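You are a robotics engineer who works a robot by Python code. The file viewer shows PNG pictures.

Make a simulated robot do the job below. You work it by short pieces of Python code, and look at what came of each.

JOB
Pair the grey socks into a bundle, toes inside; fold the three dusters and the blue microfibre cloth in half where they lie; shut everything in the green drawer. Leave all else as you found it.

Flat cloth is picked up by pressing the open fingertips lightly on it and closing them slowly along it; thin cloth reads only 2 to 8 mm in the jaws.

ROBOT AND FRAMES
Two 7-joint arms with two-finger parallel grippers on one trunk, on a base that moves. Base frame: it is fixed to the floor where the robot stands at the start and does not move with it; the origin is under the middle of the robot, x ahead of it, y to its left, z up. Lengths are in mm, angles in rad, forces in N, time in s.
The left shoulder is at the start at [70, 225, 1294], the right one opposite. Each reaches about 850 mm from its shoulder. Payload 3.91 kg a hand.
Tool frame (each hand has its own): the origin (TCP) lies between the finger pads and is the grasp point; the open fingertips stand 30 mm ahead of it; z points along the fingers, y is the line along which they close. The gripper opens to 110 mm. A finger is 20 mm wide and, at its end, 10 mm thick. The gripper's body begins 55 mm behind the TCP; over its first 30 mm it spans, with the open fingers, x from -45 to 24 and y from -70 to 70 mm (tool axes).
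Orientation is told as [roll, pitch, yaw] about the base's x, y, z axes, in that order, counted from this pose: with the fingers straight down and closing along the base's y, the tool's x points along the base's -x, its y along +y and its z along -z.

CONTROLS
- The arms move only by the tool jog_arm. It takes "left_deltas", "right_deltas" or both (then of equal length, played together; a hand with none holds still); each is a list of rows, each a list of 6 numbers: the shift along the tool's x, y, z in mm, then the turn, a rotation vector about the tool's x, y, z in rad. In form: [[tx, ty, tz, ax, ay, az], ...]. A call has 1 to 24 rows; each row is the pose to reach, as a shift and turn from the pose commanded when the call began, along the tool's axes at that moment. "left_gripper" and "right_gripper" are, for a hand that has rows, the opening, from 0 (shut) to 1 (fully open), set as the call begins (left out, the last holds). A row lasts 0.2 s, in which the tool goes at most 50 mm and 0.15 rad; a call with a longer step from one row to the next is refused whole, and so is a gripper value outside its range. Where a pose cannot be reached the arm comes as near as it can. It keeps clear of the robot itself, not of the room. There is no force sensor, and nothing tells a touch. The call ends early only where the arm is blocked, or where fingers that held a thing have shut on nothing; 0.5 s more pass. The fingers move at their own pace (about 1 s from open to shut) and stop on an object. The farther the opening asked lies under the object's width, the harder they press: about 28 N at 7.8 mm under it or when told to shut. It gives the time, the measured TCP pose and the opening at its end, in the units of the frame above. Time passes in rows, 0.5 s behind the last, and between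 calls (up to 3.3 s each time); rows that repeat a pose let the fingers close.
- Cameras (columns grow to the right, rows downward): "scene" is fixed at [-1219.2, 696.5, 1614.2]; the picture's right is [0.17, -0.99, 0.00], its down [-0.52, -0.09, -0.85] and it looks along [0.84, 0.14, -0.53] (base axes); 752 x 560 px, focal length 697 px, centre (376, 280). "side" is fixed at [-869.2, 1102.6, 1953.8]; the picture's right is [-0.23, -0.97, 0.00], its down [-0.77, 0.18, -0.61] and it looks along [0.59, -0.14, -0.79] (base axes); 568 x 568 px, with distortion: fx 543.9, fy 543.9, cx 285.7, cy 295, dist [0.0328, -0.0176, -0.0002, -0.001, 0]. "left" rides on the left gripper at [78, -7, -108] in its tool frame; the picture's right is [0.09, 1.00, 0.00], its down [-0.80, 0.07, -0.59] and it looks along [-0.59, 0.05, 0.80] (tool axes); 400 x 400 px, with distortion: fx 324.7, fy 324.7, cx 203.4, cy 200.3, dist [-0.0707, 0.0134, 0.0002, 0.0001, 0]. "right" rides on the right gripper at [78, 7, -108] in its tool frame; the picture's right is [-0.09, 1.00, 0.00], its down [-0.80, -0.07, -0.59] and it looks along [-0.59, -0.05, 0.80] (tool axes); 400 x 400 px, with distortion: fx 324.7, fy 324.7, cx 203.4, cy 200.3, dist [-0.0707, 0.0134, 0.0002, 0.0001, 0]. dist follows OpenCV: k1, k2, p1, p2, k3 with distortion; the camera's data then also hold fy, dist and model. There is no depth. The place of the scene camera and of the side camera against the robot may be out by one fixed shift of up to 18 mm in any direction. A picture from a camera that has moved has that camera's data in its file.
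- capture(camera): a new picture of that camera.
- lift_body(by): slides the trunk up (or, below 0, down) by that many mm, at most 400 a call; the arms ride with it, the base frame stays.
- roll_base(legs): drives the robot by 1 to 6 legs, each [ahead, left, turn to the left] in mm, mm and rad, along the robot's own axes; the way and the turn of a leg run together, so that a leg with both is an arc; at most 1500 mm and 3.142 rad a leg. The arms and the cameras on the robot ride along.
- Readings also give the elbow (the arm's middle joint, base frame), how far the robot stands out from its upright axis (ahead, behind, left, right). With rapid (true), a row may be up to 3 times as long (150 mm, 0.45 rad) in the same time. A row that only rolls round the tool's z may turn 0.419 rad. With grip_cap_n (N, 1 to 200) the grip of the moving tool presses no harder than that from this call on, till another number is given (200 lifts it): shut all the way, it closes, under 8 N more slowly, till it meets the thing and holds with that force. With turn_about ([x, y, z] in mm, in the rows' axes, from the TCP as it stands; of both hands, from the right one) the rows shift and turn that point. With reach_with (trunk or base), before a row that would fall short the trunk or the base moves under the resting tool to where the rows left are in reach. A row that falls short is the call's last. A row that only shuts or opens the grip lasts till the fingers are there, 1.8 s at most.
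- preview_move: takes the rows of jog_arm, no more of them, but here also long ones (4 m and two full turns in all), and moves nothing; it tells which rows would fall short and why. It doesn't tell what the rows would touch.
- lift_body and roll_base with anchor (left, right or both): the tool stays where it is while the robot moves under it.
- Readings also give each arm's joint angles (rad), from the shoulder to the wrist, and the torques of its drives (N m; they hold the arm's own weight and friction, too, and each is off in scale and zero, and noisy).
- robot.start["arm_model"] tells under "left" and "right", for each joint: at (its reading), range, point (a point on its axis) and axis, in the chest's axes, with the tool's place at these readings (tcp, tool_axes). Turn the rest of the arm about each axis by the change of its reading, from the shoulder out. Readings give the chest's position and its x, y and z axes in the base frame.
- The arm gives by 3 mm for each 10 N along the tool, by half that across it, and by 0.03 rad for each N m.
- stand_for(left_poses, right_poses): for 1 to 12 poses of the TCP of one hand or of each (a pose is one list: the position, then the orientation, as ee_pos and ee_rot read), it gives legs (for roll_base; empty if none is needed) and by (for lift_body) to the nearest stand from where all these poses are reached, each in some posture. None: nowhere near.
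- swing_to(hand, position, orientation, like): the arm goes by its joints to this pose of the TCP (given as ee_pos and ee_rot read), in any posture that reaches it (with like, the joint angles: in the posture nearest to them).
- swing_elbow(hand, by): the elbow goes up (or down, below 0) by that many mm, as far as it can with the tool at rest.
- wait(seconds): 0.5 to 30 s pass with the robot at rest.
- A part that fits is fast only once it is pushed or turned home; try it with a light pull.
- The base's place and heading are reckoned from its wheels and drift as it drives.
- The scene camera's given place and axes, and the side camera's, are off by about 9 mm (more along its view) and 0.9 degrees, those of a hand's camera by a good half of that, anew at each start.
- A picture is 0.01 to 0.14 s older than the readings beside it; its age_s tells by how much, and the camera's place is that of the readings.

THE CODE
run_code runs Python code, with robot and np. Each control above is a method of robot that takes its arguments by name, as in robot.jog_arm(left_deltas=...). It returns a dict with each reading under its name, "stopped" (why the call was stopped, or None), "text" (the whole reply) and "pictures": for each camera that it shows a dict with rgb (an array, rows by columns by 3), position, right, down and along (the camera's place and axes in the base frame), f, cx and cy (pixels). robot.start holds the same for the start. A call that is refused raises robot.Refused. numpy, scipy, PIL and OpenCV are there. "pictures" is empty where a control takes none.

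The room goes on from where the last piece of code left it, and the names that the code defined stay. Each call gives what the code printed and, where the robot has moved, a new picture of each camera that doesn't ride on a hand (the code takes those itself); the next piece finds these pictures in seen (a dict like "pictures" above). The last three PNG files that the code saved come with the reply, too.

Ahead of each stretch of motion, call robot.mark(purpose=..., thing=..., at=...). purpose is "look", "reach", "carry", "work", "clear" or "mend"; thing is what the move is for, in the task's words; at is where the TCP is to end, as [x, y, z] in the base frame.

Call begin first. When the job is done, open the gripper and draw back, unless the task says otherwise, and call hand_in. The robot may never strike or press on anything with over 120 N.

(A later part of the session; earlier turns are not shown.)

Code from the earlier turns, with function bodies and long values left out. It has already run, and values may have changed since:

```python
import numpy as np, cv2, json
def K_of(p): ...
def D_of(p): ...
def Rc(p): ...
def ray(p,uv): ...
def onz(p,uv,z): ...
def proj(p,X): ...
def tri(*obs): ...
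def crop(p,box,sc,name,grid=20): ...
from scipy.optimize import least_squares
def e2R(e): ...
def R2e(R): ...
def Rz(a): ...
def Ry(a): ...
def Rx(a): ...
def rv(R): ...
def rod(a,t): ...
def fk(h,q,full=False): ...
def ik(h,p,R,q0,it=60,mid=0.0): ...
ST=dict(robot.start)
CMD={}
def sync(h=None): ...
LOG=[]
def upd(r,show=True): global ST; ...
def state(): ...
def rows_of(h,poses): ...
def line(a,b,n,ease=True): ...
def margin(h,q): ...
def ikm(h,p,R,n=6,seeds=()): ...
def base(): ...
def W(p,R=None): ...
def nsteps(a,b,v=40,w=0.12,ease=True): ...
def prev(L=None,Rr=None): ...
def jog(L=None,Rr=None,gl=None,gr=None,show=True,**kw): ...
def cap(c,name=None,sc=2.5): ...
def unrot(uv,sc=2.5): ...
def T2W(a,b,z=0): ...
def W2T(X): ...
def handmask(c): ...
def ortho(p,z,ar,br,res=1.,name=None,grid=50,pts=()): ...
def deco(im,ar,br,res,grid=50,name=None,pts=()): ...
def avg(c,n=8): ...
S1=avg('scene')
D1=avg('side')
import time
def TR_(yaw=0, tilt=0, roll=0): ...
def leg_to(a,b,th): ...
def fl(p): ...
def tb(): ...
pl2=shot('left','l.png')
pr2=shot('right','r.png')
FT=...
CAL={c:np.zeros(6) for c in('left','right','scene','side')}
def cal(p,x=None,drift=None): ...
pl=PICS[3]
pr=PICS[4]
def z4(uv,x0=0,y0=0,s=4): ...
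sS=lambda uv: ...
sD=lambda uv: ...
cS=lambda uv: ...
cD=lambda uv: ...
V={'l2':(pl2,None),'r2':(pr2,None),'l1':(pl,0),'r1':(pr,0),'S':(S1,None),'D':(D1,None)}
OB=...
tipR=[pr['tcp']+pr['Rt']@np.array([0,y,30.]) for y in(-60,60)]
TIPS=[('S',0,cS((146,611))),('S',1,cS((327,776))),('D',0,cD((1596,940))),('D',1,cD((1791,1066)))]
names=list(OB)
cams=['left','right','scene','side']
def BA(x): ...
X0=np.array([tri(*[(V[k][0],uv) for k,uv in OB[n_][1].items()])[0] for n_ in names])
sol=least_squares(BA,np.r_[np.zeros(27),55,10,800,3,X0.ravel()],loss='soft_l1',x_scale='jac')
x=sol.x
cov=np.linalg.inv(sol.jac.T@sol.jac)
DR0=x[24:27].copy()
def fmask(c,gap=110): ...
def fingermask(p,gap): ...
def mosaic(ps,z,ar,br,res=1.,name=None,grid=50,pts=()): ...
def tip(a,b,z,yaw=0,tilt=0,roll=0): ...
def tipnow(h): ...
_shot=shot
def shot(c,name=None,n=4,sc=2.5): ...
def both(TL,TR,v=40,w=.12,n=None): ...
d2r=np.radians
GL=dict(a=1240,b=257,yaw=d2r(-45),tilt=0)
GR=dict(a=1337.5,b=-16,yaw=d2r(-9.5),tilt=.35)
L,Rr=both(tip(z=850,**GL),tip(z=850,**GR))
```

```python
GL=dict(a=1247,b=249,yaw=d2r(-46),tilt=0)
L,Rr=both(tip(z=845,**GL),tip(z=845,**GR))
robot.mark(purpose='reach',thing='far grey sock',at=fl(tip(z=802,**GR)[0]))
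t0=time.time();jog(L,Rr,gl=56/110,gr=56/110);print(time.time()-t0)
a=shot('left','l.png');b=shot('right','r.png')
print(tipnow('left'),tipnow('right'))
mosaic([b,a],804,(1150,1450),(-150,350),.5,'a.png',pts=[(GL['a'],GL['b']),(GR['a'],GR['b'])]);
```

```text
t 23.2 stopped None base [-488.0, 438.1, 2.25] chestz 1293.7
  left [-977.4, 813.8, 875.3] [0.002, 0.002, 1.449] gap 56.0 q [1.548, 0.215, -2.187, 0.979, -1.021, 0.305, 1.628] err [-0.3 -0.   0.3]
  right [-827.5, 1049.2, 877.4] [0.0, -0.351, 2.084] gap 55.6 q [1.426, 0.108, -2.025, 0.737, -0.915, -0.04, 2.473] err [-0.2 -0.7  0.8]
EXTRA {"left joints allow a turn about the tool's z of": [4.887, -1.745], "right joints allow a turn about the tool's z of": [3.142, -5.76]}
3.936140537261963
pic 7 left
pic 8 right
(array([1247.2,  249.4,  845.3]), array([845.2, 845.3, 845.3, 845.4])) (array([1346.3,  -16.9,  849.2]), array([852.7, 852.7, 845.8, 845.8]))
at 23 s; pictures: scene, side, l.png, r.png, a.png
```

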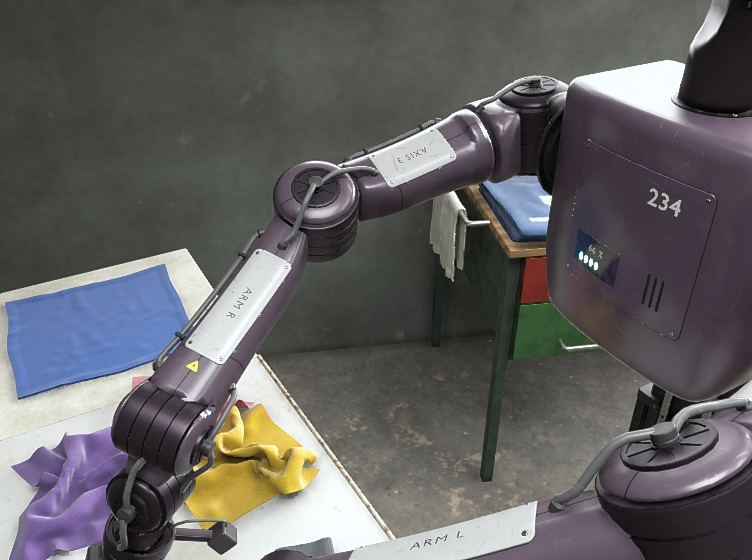

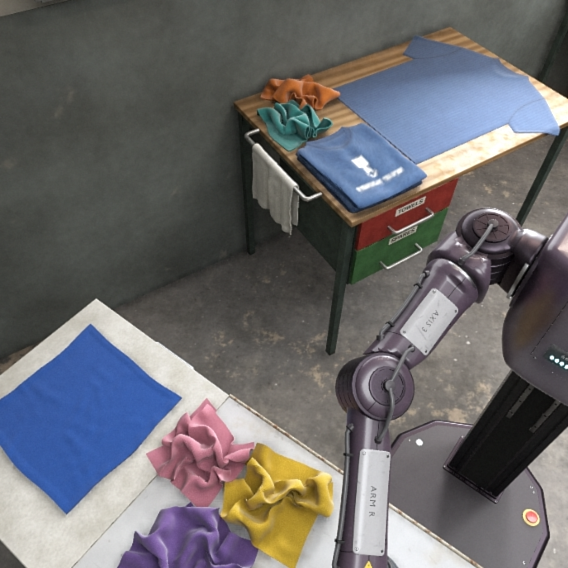

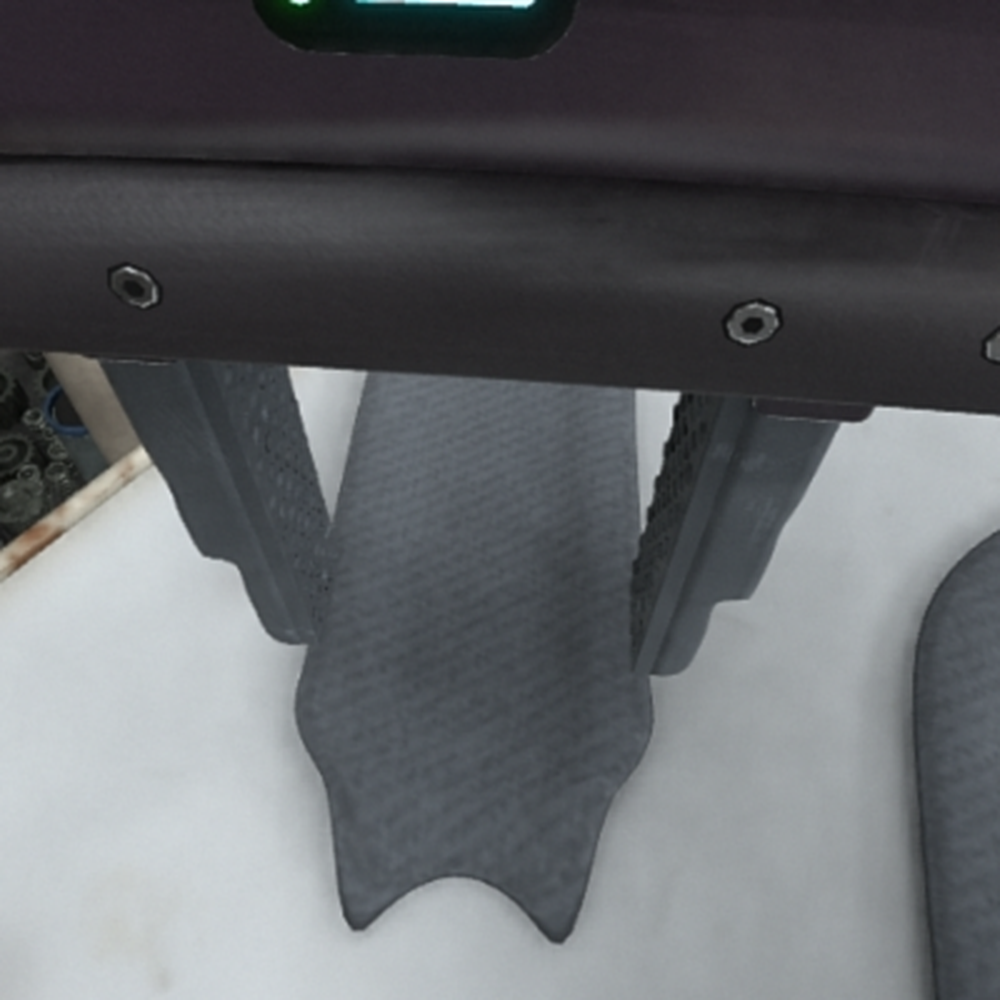

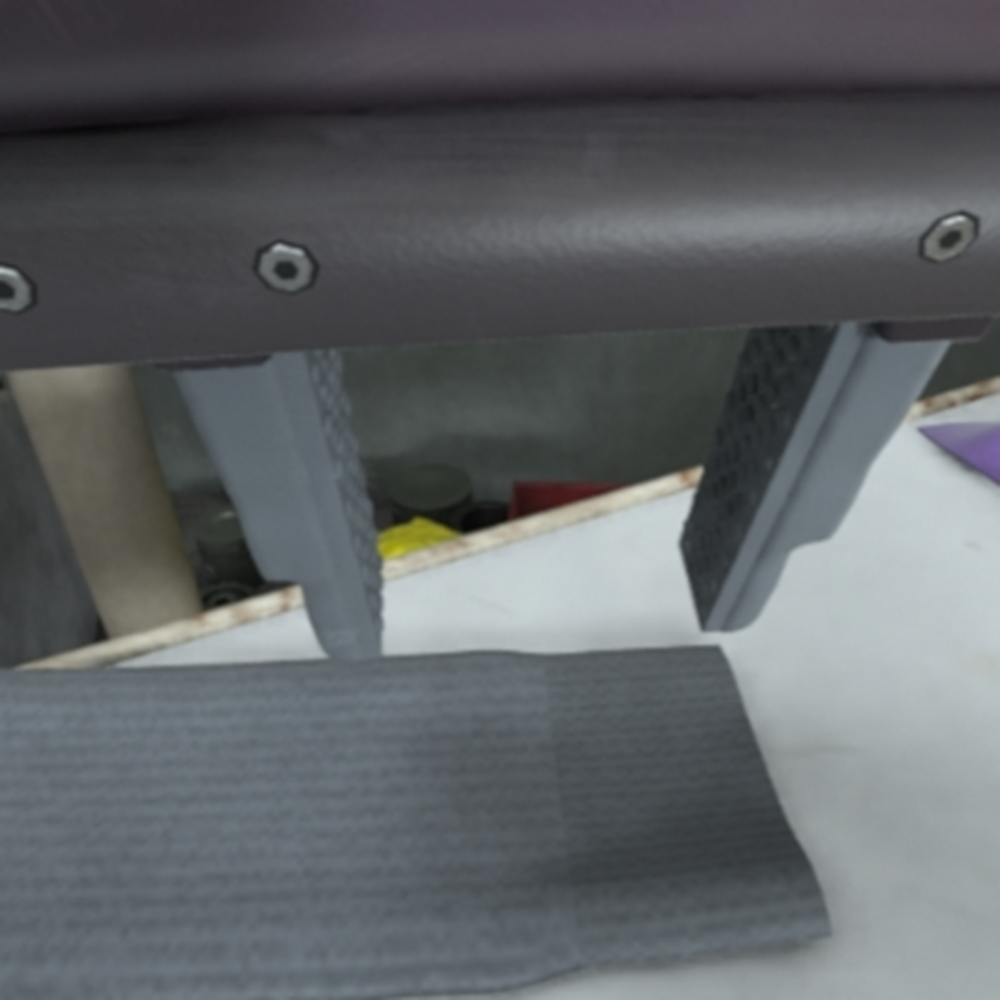

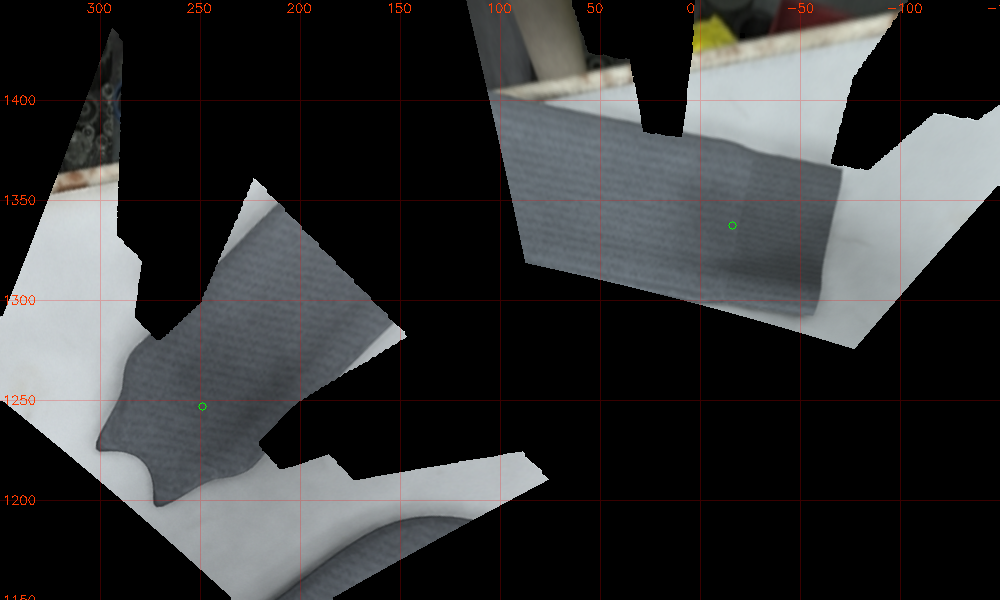

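```python
def zs(G,zz): return [tip(z=z,**G) for z in zz]
zz=[828,814,806,802,800.5]
jog(zs(GL,zz),zs(GR,zz))
print(tipnow('left'),tipnow('right'))
for l in LOG[-2:]: print(l['left_joint torques'],l['right_joint torques'])
a=shot('left','l.png',2,2);b=shot('right','r.png',2,2)
```

```text
t 24.6 stopped None base [-488.0, 438.1, 2.25] chestz 1293.9
  left [-977.5, 814.2, 832.3] [0.003, 0.0, 1.449] gap 56.0 q [1.422, 0.162, -2.164, 0.822, -0.997, 0.281, 1.56] err [-0.4  0.4  1.8]
  right [-827.8, 1050.4, 834.3] [0.0, -0.353, 2.084] gap 55.6 q [1.311, 0.014, -2.047, 0.524, -0.846, 0.0, 2.407] err [-0.5  0.5  2.2]
EXTRA {"left joints allow a turn about the tool's z of": [4.887, -4.538], "right joints allow a turn about the tool's z of": [3.142, -5.76]}
(array([1247.6,  249.2,  802.3]), array([802.2, 802.4, 802.2, 802.4])) (array([1347.5,  -17.5,  806.1]), array([809.6, 809.6, 802.7, 802.7]))
[20.27, -0.24, 5.02, -2.28, -0.02, 0.09, 0.03] [20.32, 0.01, 4.68, -2.64, 0.34, -0.08, -0.05]
[17.95, -0.64, 3.46, -2.0, -0.13, 0.13, -0.04] [17.42, -0.65, 2.8, -2.12, 0.25, 0.22, -0.04]
pic 9 left
pic 10 right
at 25 s; pictures: scene, side, l.png, r.png
```

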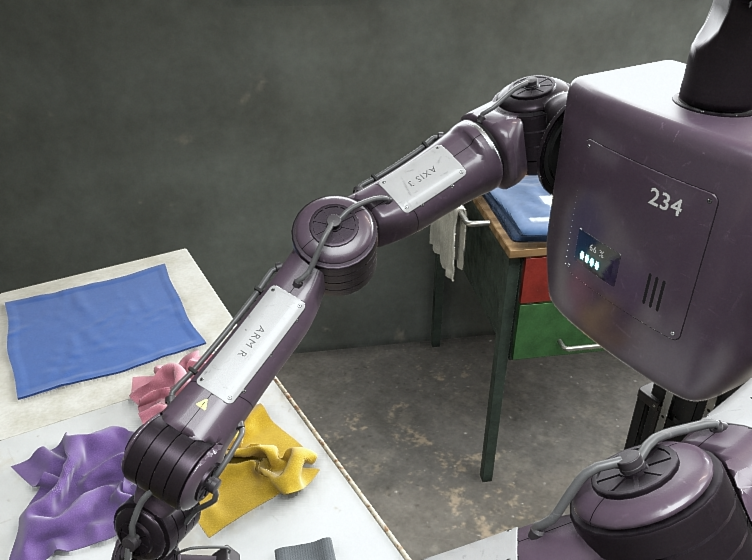

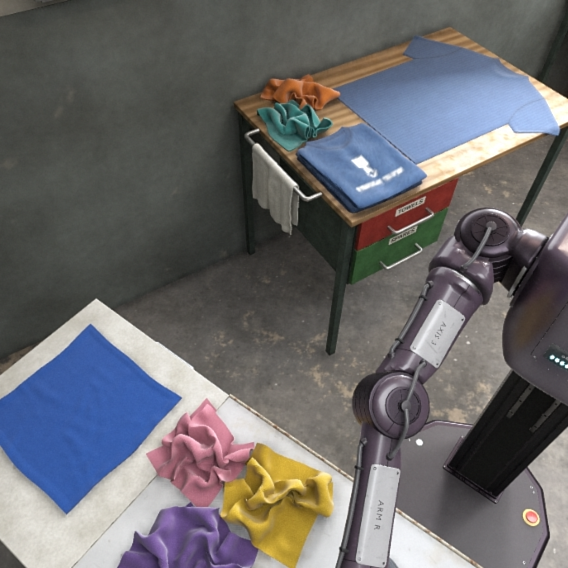

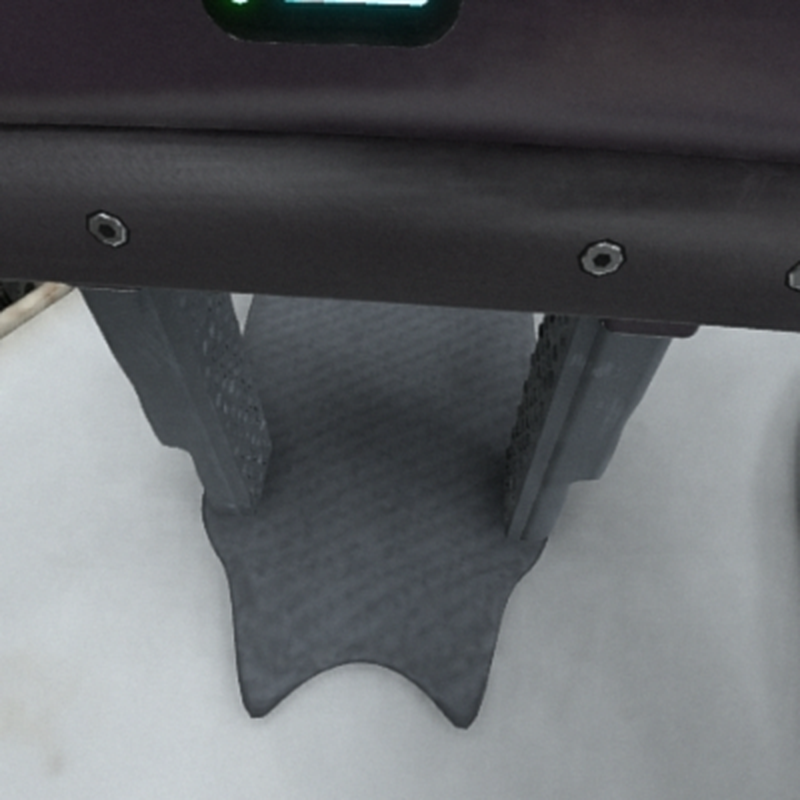

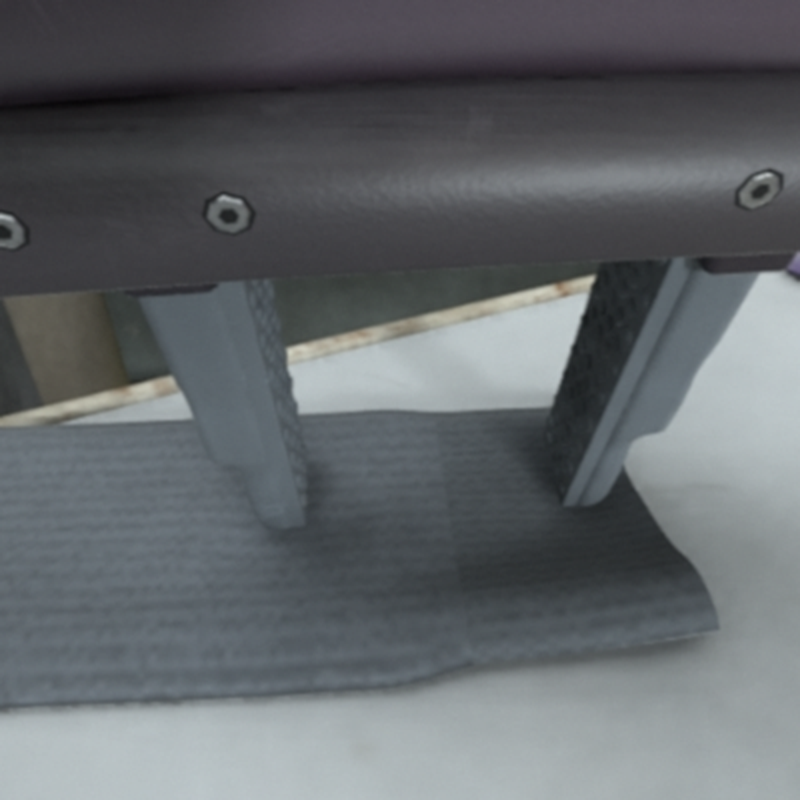

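```python
robot.mark(purpose='reach',thing='far grey sock, toe and cuff',at=fl(CMD['left'][0]))
jog([CMD['left']],None,gl=0,grip_cap_n=7)
print(tipnow('left'))
a=shot('left','l.png',2,2);b=shot('right','r.png',2,2)
```

```text
t 28.7 stopped None base [-488.0, 438.1, 2.25] chestz 1293.7
  left [-977.3, 814.8, 832.3] [0.005, -0.002, 1.447] gap 4.0 q [1.422, 0.162, -2.161, 0.824, -0.997, 0.276, 1.56] err [-0.2  1.   1.8]
  right [-827.9, 1050.4, 834.3] [0.0, -0.351, 2.084] gap 55.6 q [1.311, 0.012, -2.047, 0.522, -0.846, 0.0, 2.407] err [-0.6  0.5  2.2]
EXTRA {"left joints allow a turn about the tool's z of": [4.887, -4.538]}
(array([1248. ,  248.6,  802.3]), array([802.3, 802.4, 802.2, 802.3]))
pic 11 left
pic 12 right
at 29 s; pictures: scene, side, l.png, r.png
```

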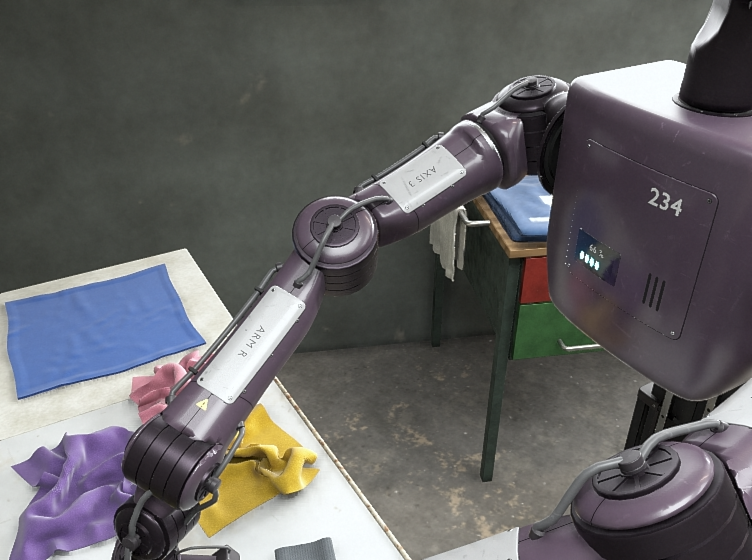

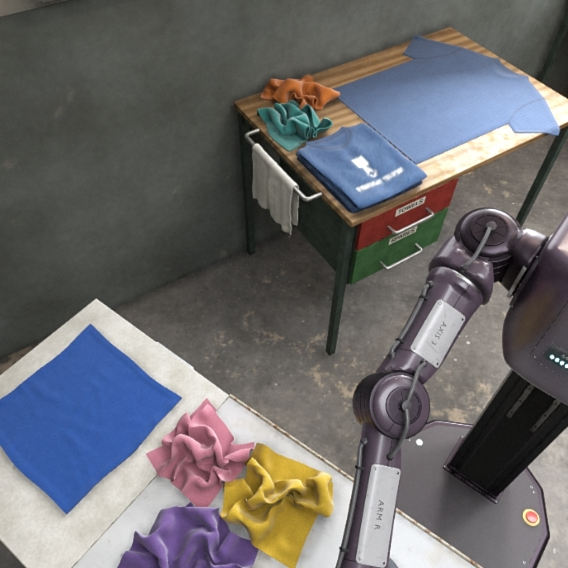

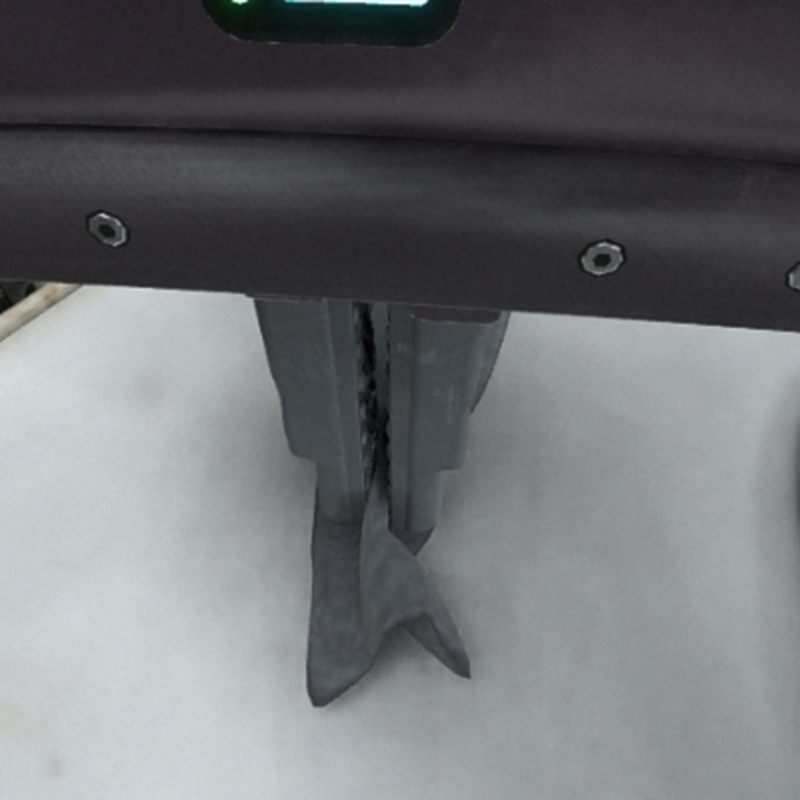

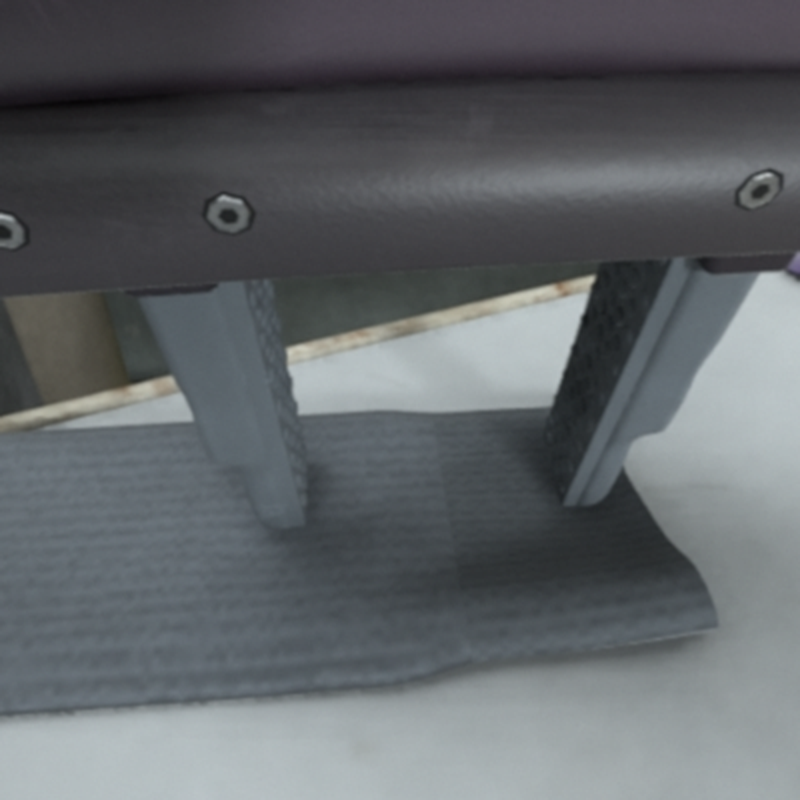

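```python
def sh(G,da=0,db=0,**kw):
    g=dict(G);g['a']+=da;g['b']+=db;g.update(kw);return g
rows=[tip(z=800.7,**sh(GR,.165*s,.986*s)) for s in(3,8,13,18,23,25,25,25)]
jog(None,rows,gr=0,grip_cap_n=7)
GR2=sh(GR,.165*25,.986*25)
print(tipnow('right'))
b=shot('right','r.png',2,2)
```

```text
t 31.4 stopped None base [-488.0, 438.1, 2.25] chestz 1293.7
  left [-977.3, 814.7, 832.3] [0.005, -0.004, 1.447] gap 4.2 q [1.424, 0.166, -2.161, 0.829, -0.995, 0.272, 1.562] err [-0.2  0.9  1.8]
  right [-851.9, 1038.9, 834.4] [0.002, -0.356, 2.086] gap 20.0 q [1.258, -0.141, -2.073, 0.283, -0.859, 0.075, 2.365] err [-2.8  1.2  2.1]
EXTRA {"right joints allow a turn about the tool's z of": [0.698, -5.76]}
(array([1353.8,    8.6,  806.3]), array([809.7, 809.8, 802.8, 802.8]))
pic 13 right
at 31 s; pictures: scene, side, r.png
```

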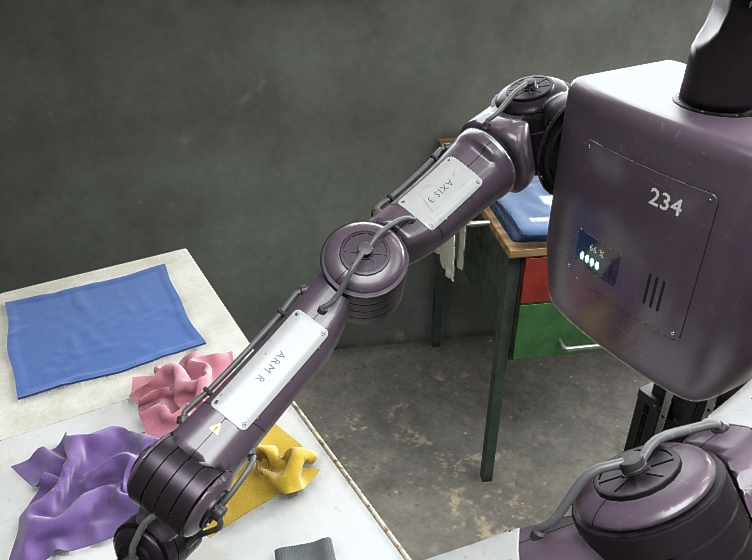

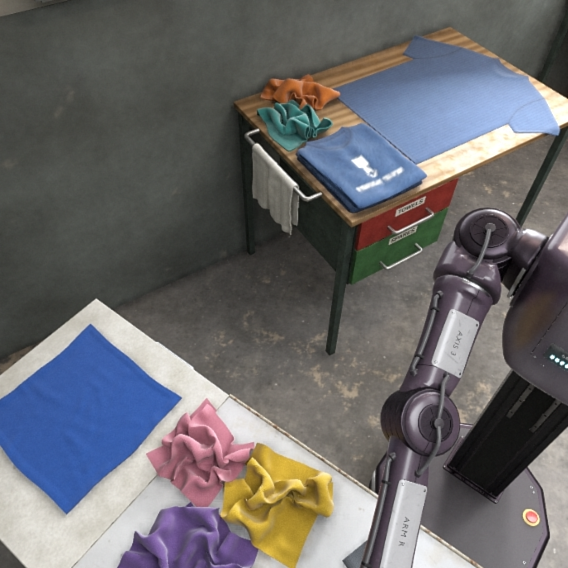

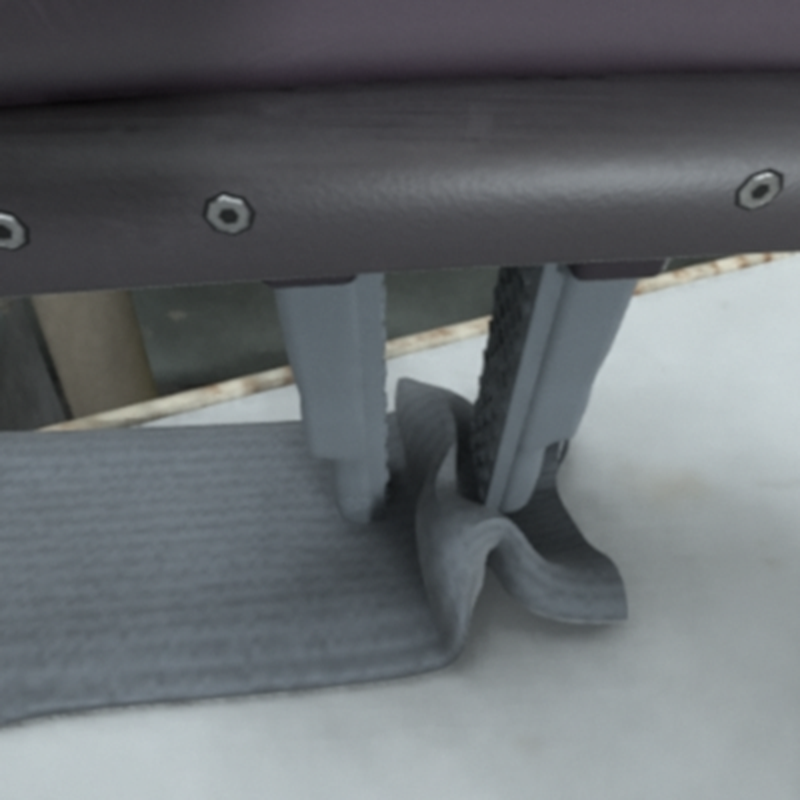

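```python
jog([CMD['left']],[CMD['right']],gl=0,gr=0,grip_cap_n=20)
def F2N(G):
    t=d2r(-4.95);v=Rz(t)[:2,:2]@[G['a']-1330.2,G['b']+63.2]+[1102.8,-53];g=dict(G);g['a'],g['b']=v;g['yaw']=G['yaw']+t;return g
NL=F2N(GL);NR=F2N(GR2);print(NL,NR)
def mix(G1,G2,u): return {k:G1[k]*(1-u)+G2[k]*u for k in G1}
def Zof(G,z): return tip(z=z,**G)
if 2<ST['right_finger_gap']<9 and ST['left_finger_gap']>2:
    robot.mark(purpose='carry',thing='far grey sock onto the near one',at=fl(Zof(NR,808)[0]))
    path=[(0,808),(.02,824),(.06,846),(.13,870),(.22,892),(.33,908),(.45,917),(.56,917),(.65,910)]
    jog([Zof(mix(GL,NL,u),z) for u,z in path],[Zof(mix(GR2,NR,u),z) for u,z in path])
a=shot('left','l.png',2,2);b=shot('right','r.png',2,2)
```

```text
t 32.5 stopped None base [-488.0, 438.1, 2.25] chestz 1293.7
  left [-977.3, 814.6, 832.2] [0.007, -0.004, 1.447] gap 4.0 q [1.424, 0.166, -2.159, 0.831, -0.995, 0.272, 1.562] err [-0.2  0.8  1.7]
  right [-851.6, 1039.0, 834.4] [0.005, -0.353, 2.084] gap 3.6 q [1.258, -0.14, -2.063, 0.279, -0.862, 0.073, 2.358] err [-2.5  1.3  2.1]
EXTRA {"left joints allow a turn about the tool's z of": [4.887, -4.538], "right joints allow a turn about the tool's z of": [0.698, -5.76]}
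{'a': np.float64(1046.8489080778988), 'b': np.float64(265.2146371754835), 'yaw': np.float64(-0.8892452538911109), 'tilt': 0} {'a': np.float64(1120.3820644340126), 'b': np.float64(17.596204821776553), 'yaw': np.float64(-0.25220007691318064), 'tilt': 0.35}
t 35.3 stopped None base [-488.0, 438.1, 2.25] chestz 1293.8
  left [-903.0, 705.3, 940.5] [0.003, 0.0, 1.393] gap 4.0 q [1.702, 0.609, -2.035, 1.761, -1.169, 0.024, 1.847] err [ 0.5 -0.7  0.5]
  right [-763.2, 921.6, 942.2] [0.0, -0.352, 2.033] gap 3.6 q [1.484, 0.415, -1.772, 1.557, -1.253, -0.424, 2.909] err [ 0.1 -0.5  0.6]
EXTRA {"left joints allow a turn about the tool's z of": [5.061, -1.222], "right joints allow a turn about the tool's z of": [0.175, -6.283]}
pic 14 left
pic 15 right
at 36 s; pictures: scene, side, l.png, r.png
```

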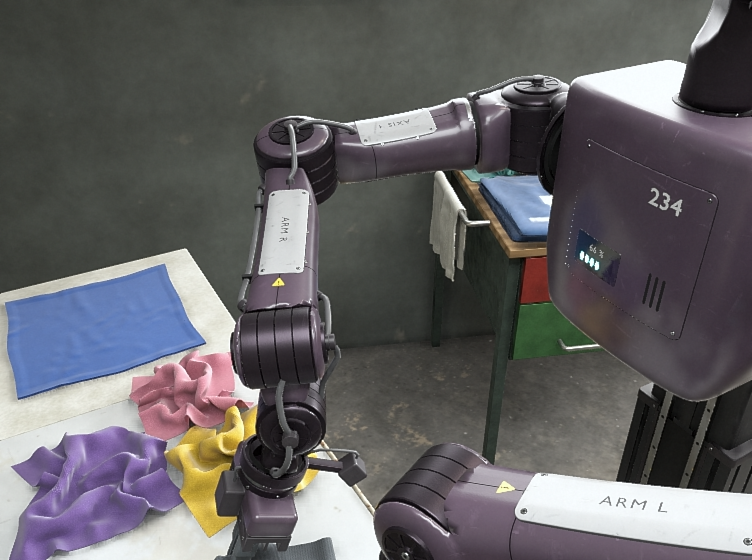

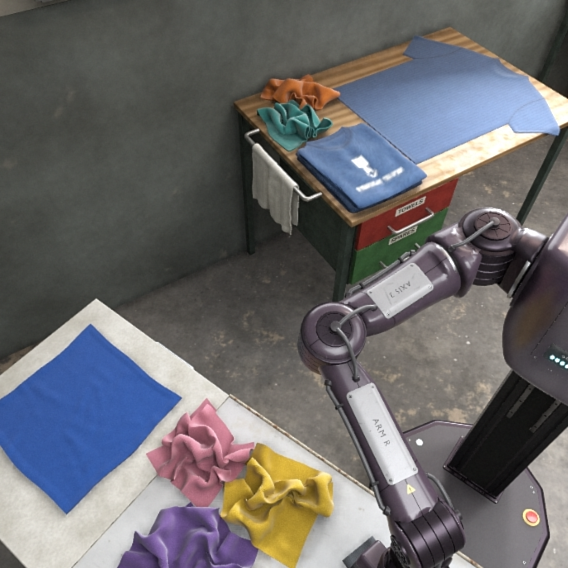

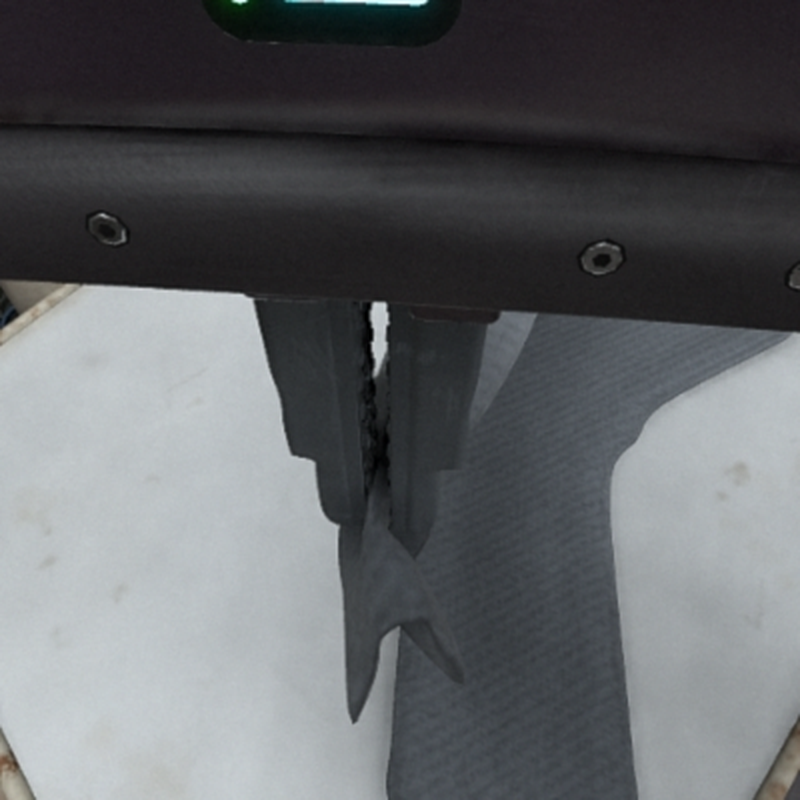

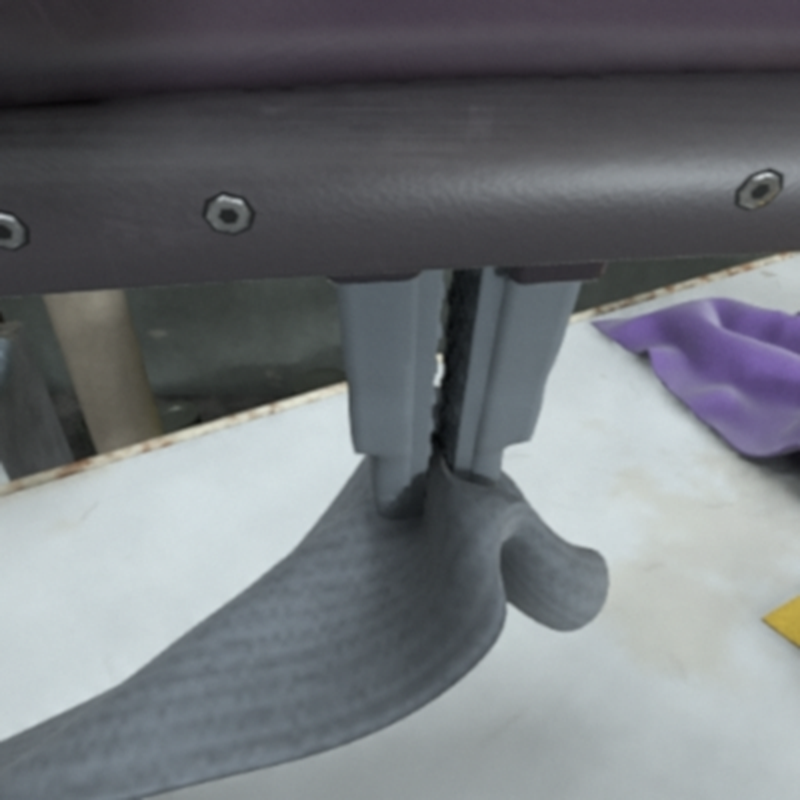

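```python
path=[(.69,902),(.74,890),(.80,876),(.87,860),(.93,844),(.975,828),(1.0,816),(1.0,809)]
L=[Zof(mix(GL,NL,u),z) for u,z in path];Rr=[Zof(mix(GR2,NR,u),z) for u,z in path]
r=prev(L,Rr)
if 'every row' in r['text']:
    jog(L,Rr)
    a=shot('left','l.png',2,2);b=shot('right','r.png',2,2);d=shot('side',None,2)
    mosaic([b,a,d],805,(950,1300),(-150,400),.5,'a.png');
```

```text
every row is in reach
t 38.4 stopped None base [-488.0, 438.1, 2.25] chestz 1294.3
  left [-864.0, 648.5, 839.1] [0.0, -0.002, 1.361] gap 4.0 q [1.503, 0.627, -2.157, 1.822, -0.969, -0.204, 1.833] err [-0.   0.6  0.1]
  right [-716.3, 859.8, 841.6] [-0.002, -0.351, 2.0] gap 3.6 q [1.21, 0.442, -1.784, 1.632, -1.148, -0.696, 2.948] err [ 0.8 -0.1  1. ]
EXTRA {"left joints allow a turn about the tool's z of": [4.887, -1.222], "right joints allow a turn about the tool's z of": [3.491, -6.283]}
pic 16 left
pic 17 right
pic 18 side
at 38 s; pictures: scene, side, l.png, r.png, a.png
```

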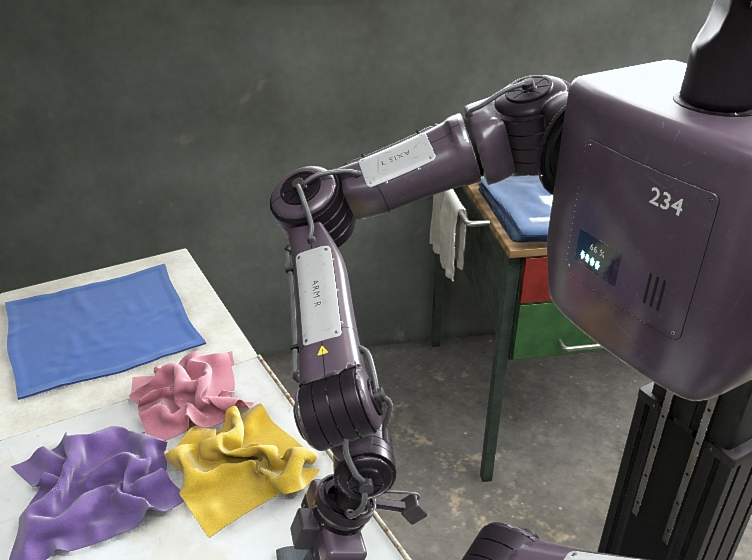

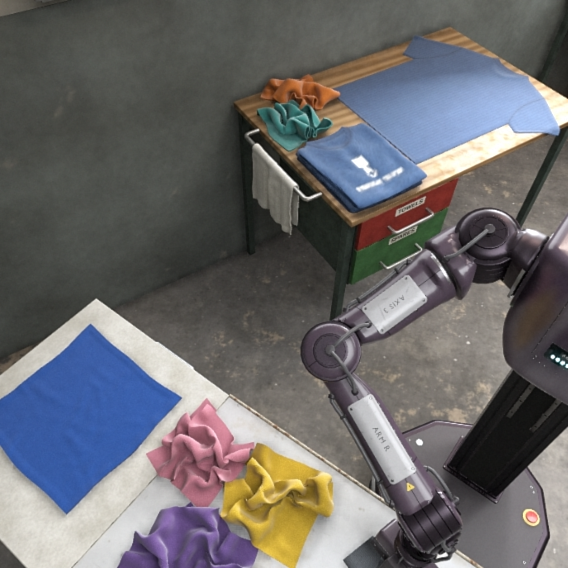

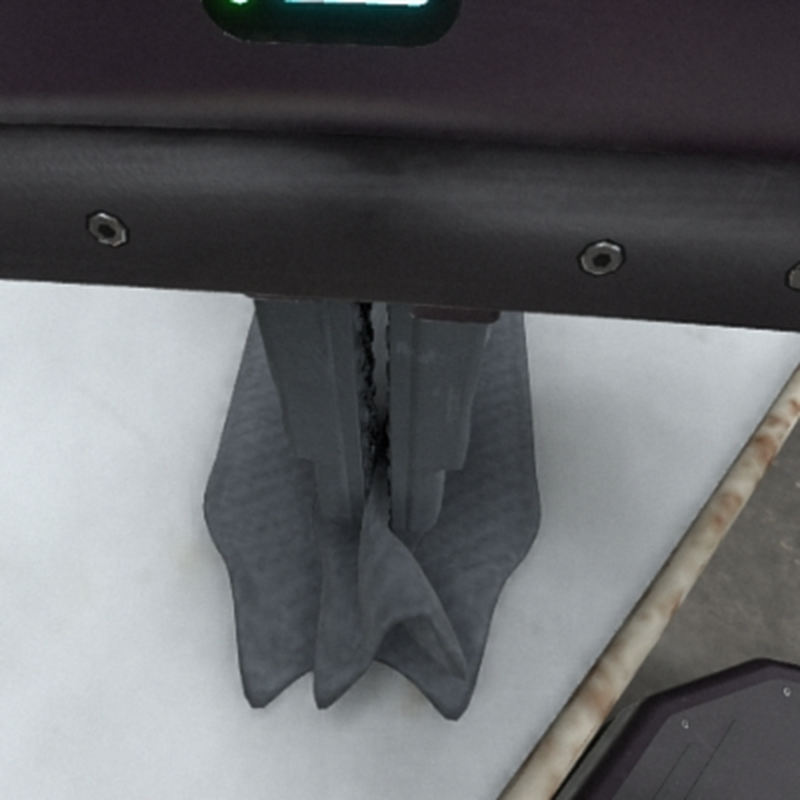

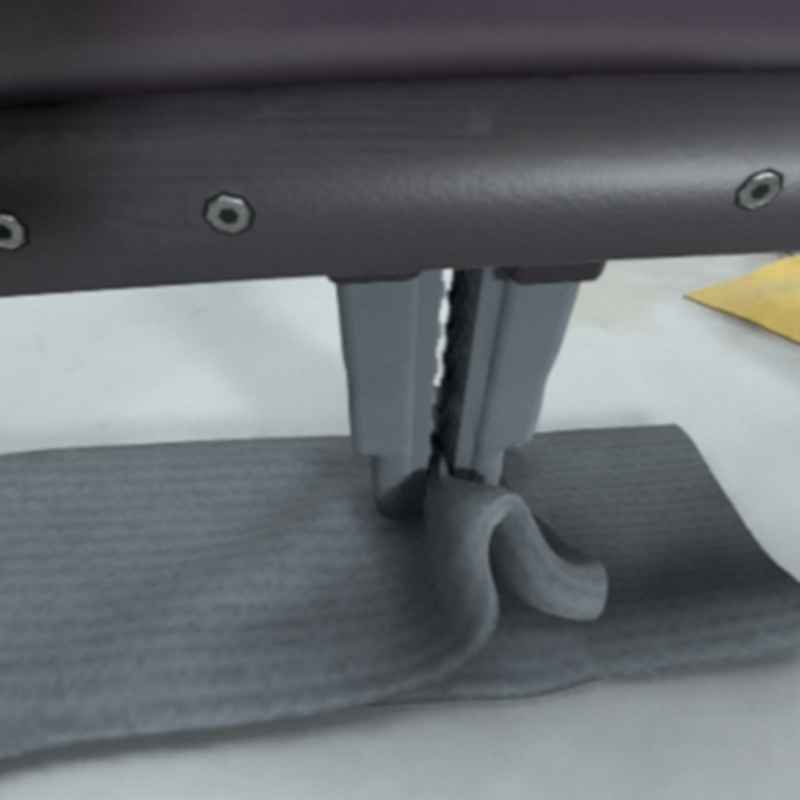

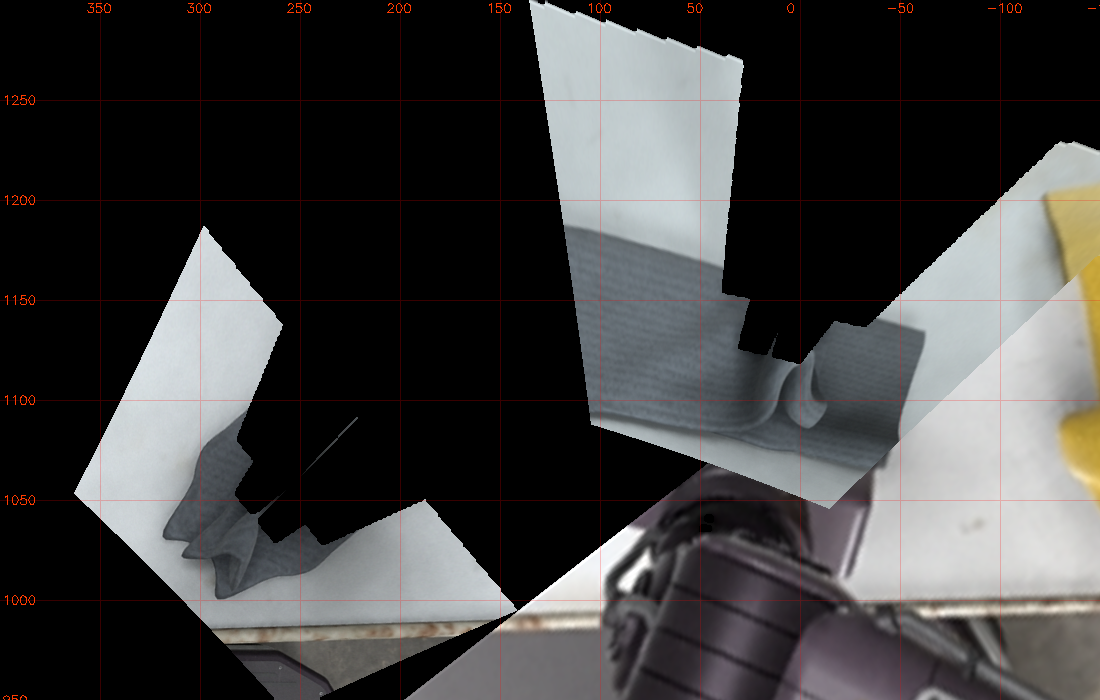

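```python
robot.mark(purpose='clear',thing='upper grey sock',at=fl(Zof(NR,805)[0]))
jog([Zof(NL,805.5),Zof(NL,804.2)],[Zof(NR,805.5),Zof(NR,804.0)],show=False)
uy=np.array([-np.sin(NR['yaw']),np.cos(NR['yaw'])])
rr=[Zof(sh(NR,*(-uy*s)),804.2) for s in(10,21,27,28)]
jog([Zof(NL,804.3)]*4,rr,gl=58/110,gr=58/110)
print(tipnow('left'),tipnow('right'))
a=shot('left','l.png',2,2);b=shot('right','r.png',2,2)
```

```text
EXTRA {"left joints allow a turn about the tool's z of": [4.887, -1.222], "right joints allow a turn about the tool's z of": [3.316, -6.283]}
t 40.6 stopped None base [-488.0, 438.1, 2.25] chestz 1293.6
  left [-863.6, 648.1, 834.6] [-0.002, -0.002, 1.361] gap 58.0 q [1.494, 0.625, -2.159, 1.813, -0.958, -0.206, 1.824] err [0.4 0.2 0.3]
  right [-690.9, 871.1, 836.8] [-0.004, -0.349, 2.0] gap 58.0 q [1.107, 0.555, -1.67, 1.682, -1.145, -0.768, 2.836] err [ 0.7 -0.4  1. ]
EXTRA {"left joints allow a turn about the tool's z of": [4.887, -1.222], "right joints allow a turn about the tool's z of": [3.491, -6.283]}
(array([1046.8,  264.7,  804.6]), array([804.7, 804.6, 804.6, 804.5])) (array([1121.7,  -12.3,  808.6]), array([812.2, 811.9, 805.3, 805.1]))
pic 19 left
pic 20 right
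at 41 s; pictures: scene, side, l.png, r.png
```

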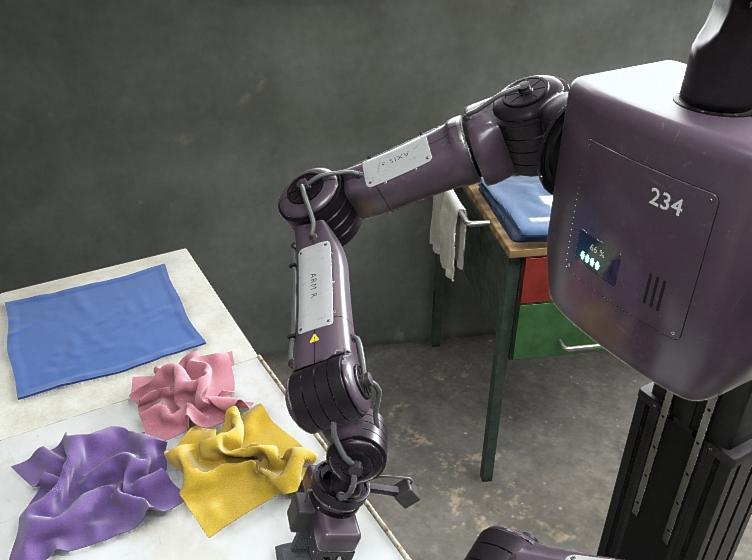

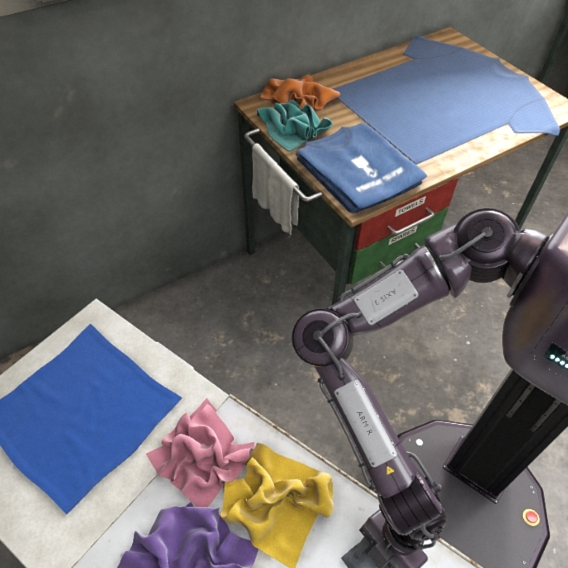

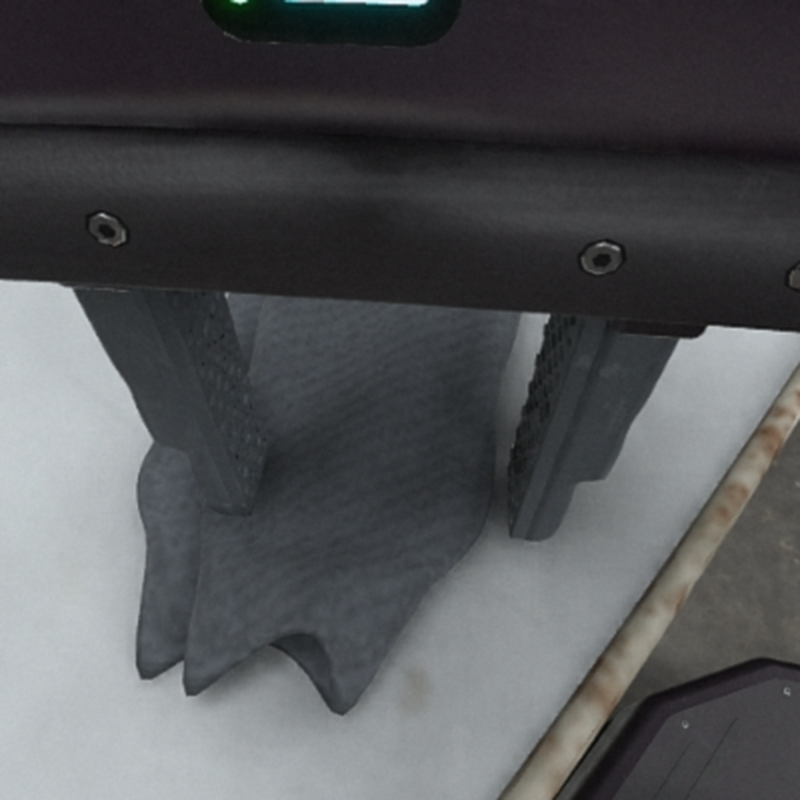

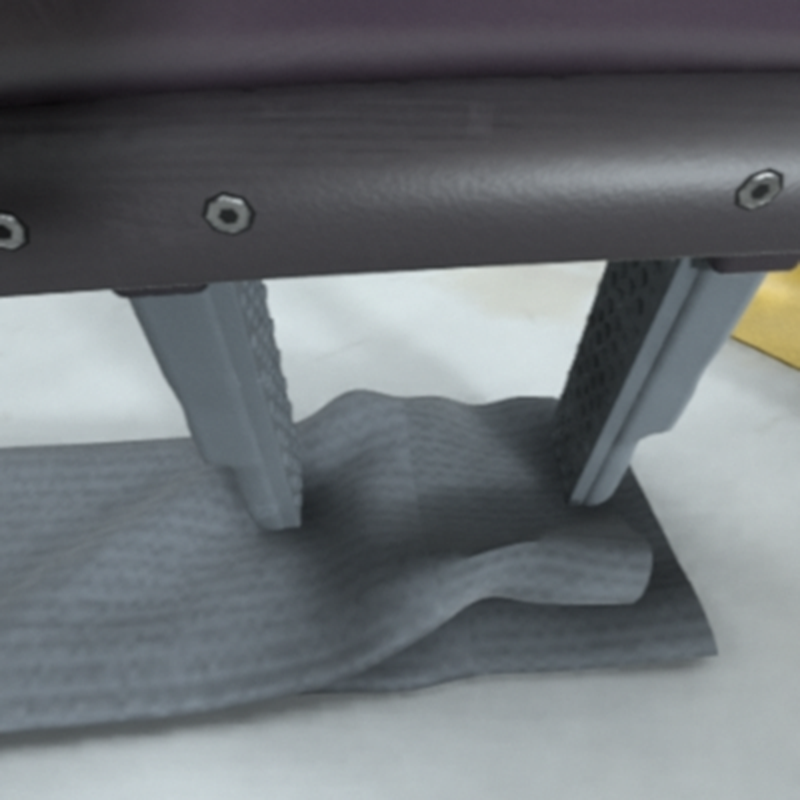

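```python
def smooth_path(h,wps,v=38,w=.115,n=None):
    # one flowing path through way poses, corners rounded
    P=[CMD[h]]+list(wps);dense=[P[0]]
    for a_,b_ in zip(P[:-1],P[1:]):
        m=max(2,int(max(np.linalg.norm(a_[0]-b_[0])/2,np.linalg.norm(rv(a_[1].T@b_[1]))/.006)));dense+=line(a_,b_,m,False)
    s=np.r_[0,np.cumsum([max(np.linalg.norm(a_[0]-b_[0])/v,np.linalg.norm(rv(a_[1].T@b_[1]))/w,1e-6) for a_,b_ in zip(dense[:-1],dense[1:])])]
    if n is None: return int(np.ceil(s[-1]*1.2+.5))
    out=[]
    for i in range(1,n+1):
        u=i/n;u=.6*u+.4*u*u*(3-2*u);out.append(dense[min(len(dense)-1,int(np.searchsorted(s,u*s[-1]-1e-9)))])
    return out
def plan(L=None,Rr=None,v=38,w=.115,n=None):
    n=n or max([smooth_path(h,x_,v,w) for h,x_ in(('left',L),('right',Rr)) if x_])
    return (smooth_path('left',L,v,w,n) if L else None),(smooth_path('right',Rr,v,w,n) if Rr else None)
def go(L=None,Rr=None,v=38,w=.115,n=None,dry=False,**kw):
    A,B=plan(L,Rr,v,w,n);N=len(A or B)
    if N>24: print('too long',N);return False
    k={}
    if A:k['left_deltas']=rows_of('left',A)
    if B:k['right_deltas']=rows_of('right',B)
    t=robot.preview_move(**k)['text']
    if 'every row' not in t or dry: print(N,t[:900]);return False
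    jog(A,B,**kw);return True
nr=sh(NR,*(-uy*28))
robot.mark(purpose='reach',thing='toes and cuffs of the paired socks',at=fl(tip(1045,292,870,d2r(-50),.0)[0]))
go([Zof(NL,835),tip(1040,296,880,d2r(-50),.1)],[Zof(nr,840),tip(1098,-55,910,d2r(73),.1)],gl=None)
a=shot('left','l.png',2,2);b=shot('right','r.png',2,2)
mosaic([b,a],805,(950,1300),(-150,400),.5,'a.png');
```

```text
t 45.0 stopped None base [-488.0, 438.1, 2.25] chestz 1293.5
  left [-882.2, 630.5, 910.9] [0.003, -0.098, 1.377] gap 58.2 q [1.649, 0.878, -2.101, 2.053, -1.03, -0.197, 1.805] err [0.1 0.4 0.1]
  right [-653.0, 886.1, 942.0] [-0.002, -0.098, -2.761] gap 58.0 q [1.421, 0.771, -1.669, 1.831, -1.302, -0.14, 1.337] err [ 0.4 -0.2  1.2]
EXTRA {"left joints allow a turn about the tool's z of": [4.887, -1.222], "right joints allow a turn about the tool's z of": [1.745, -4.538]}
pic 21 left
pic 22 right
at 45 s; pictures: scene, side, l.png, r.png, a.png
```

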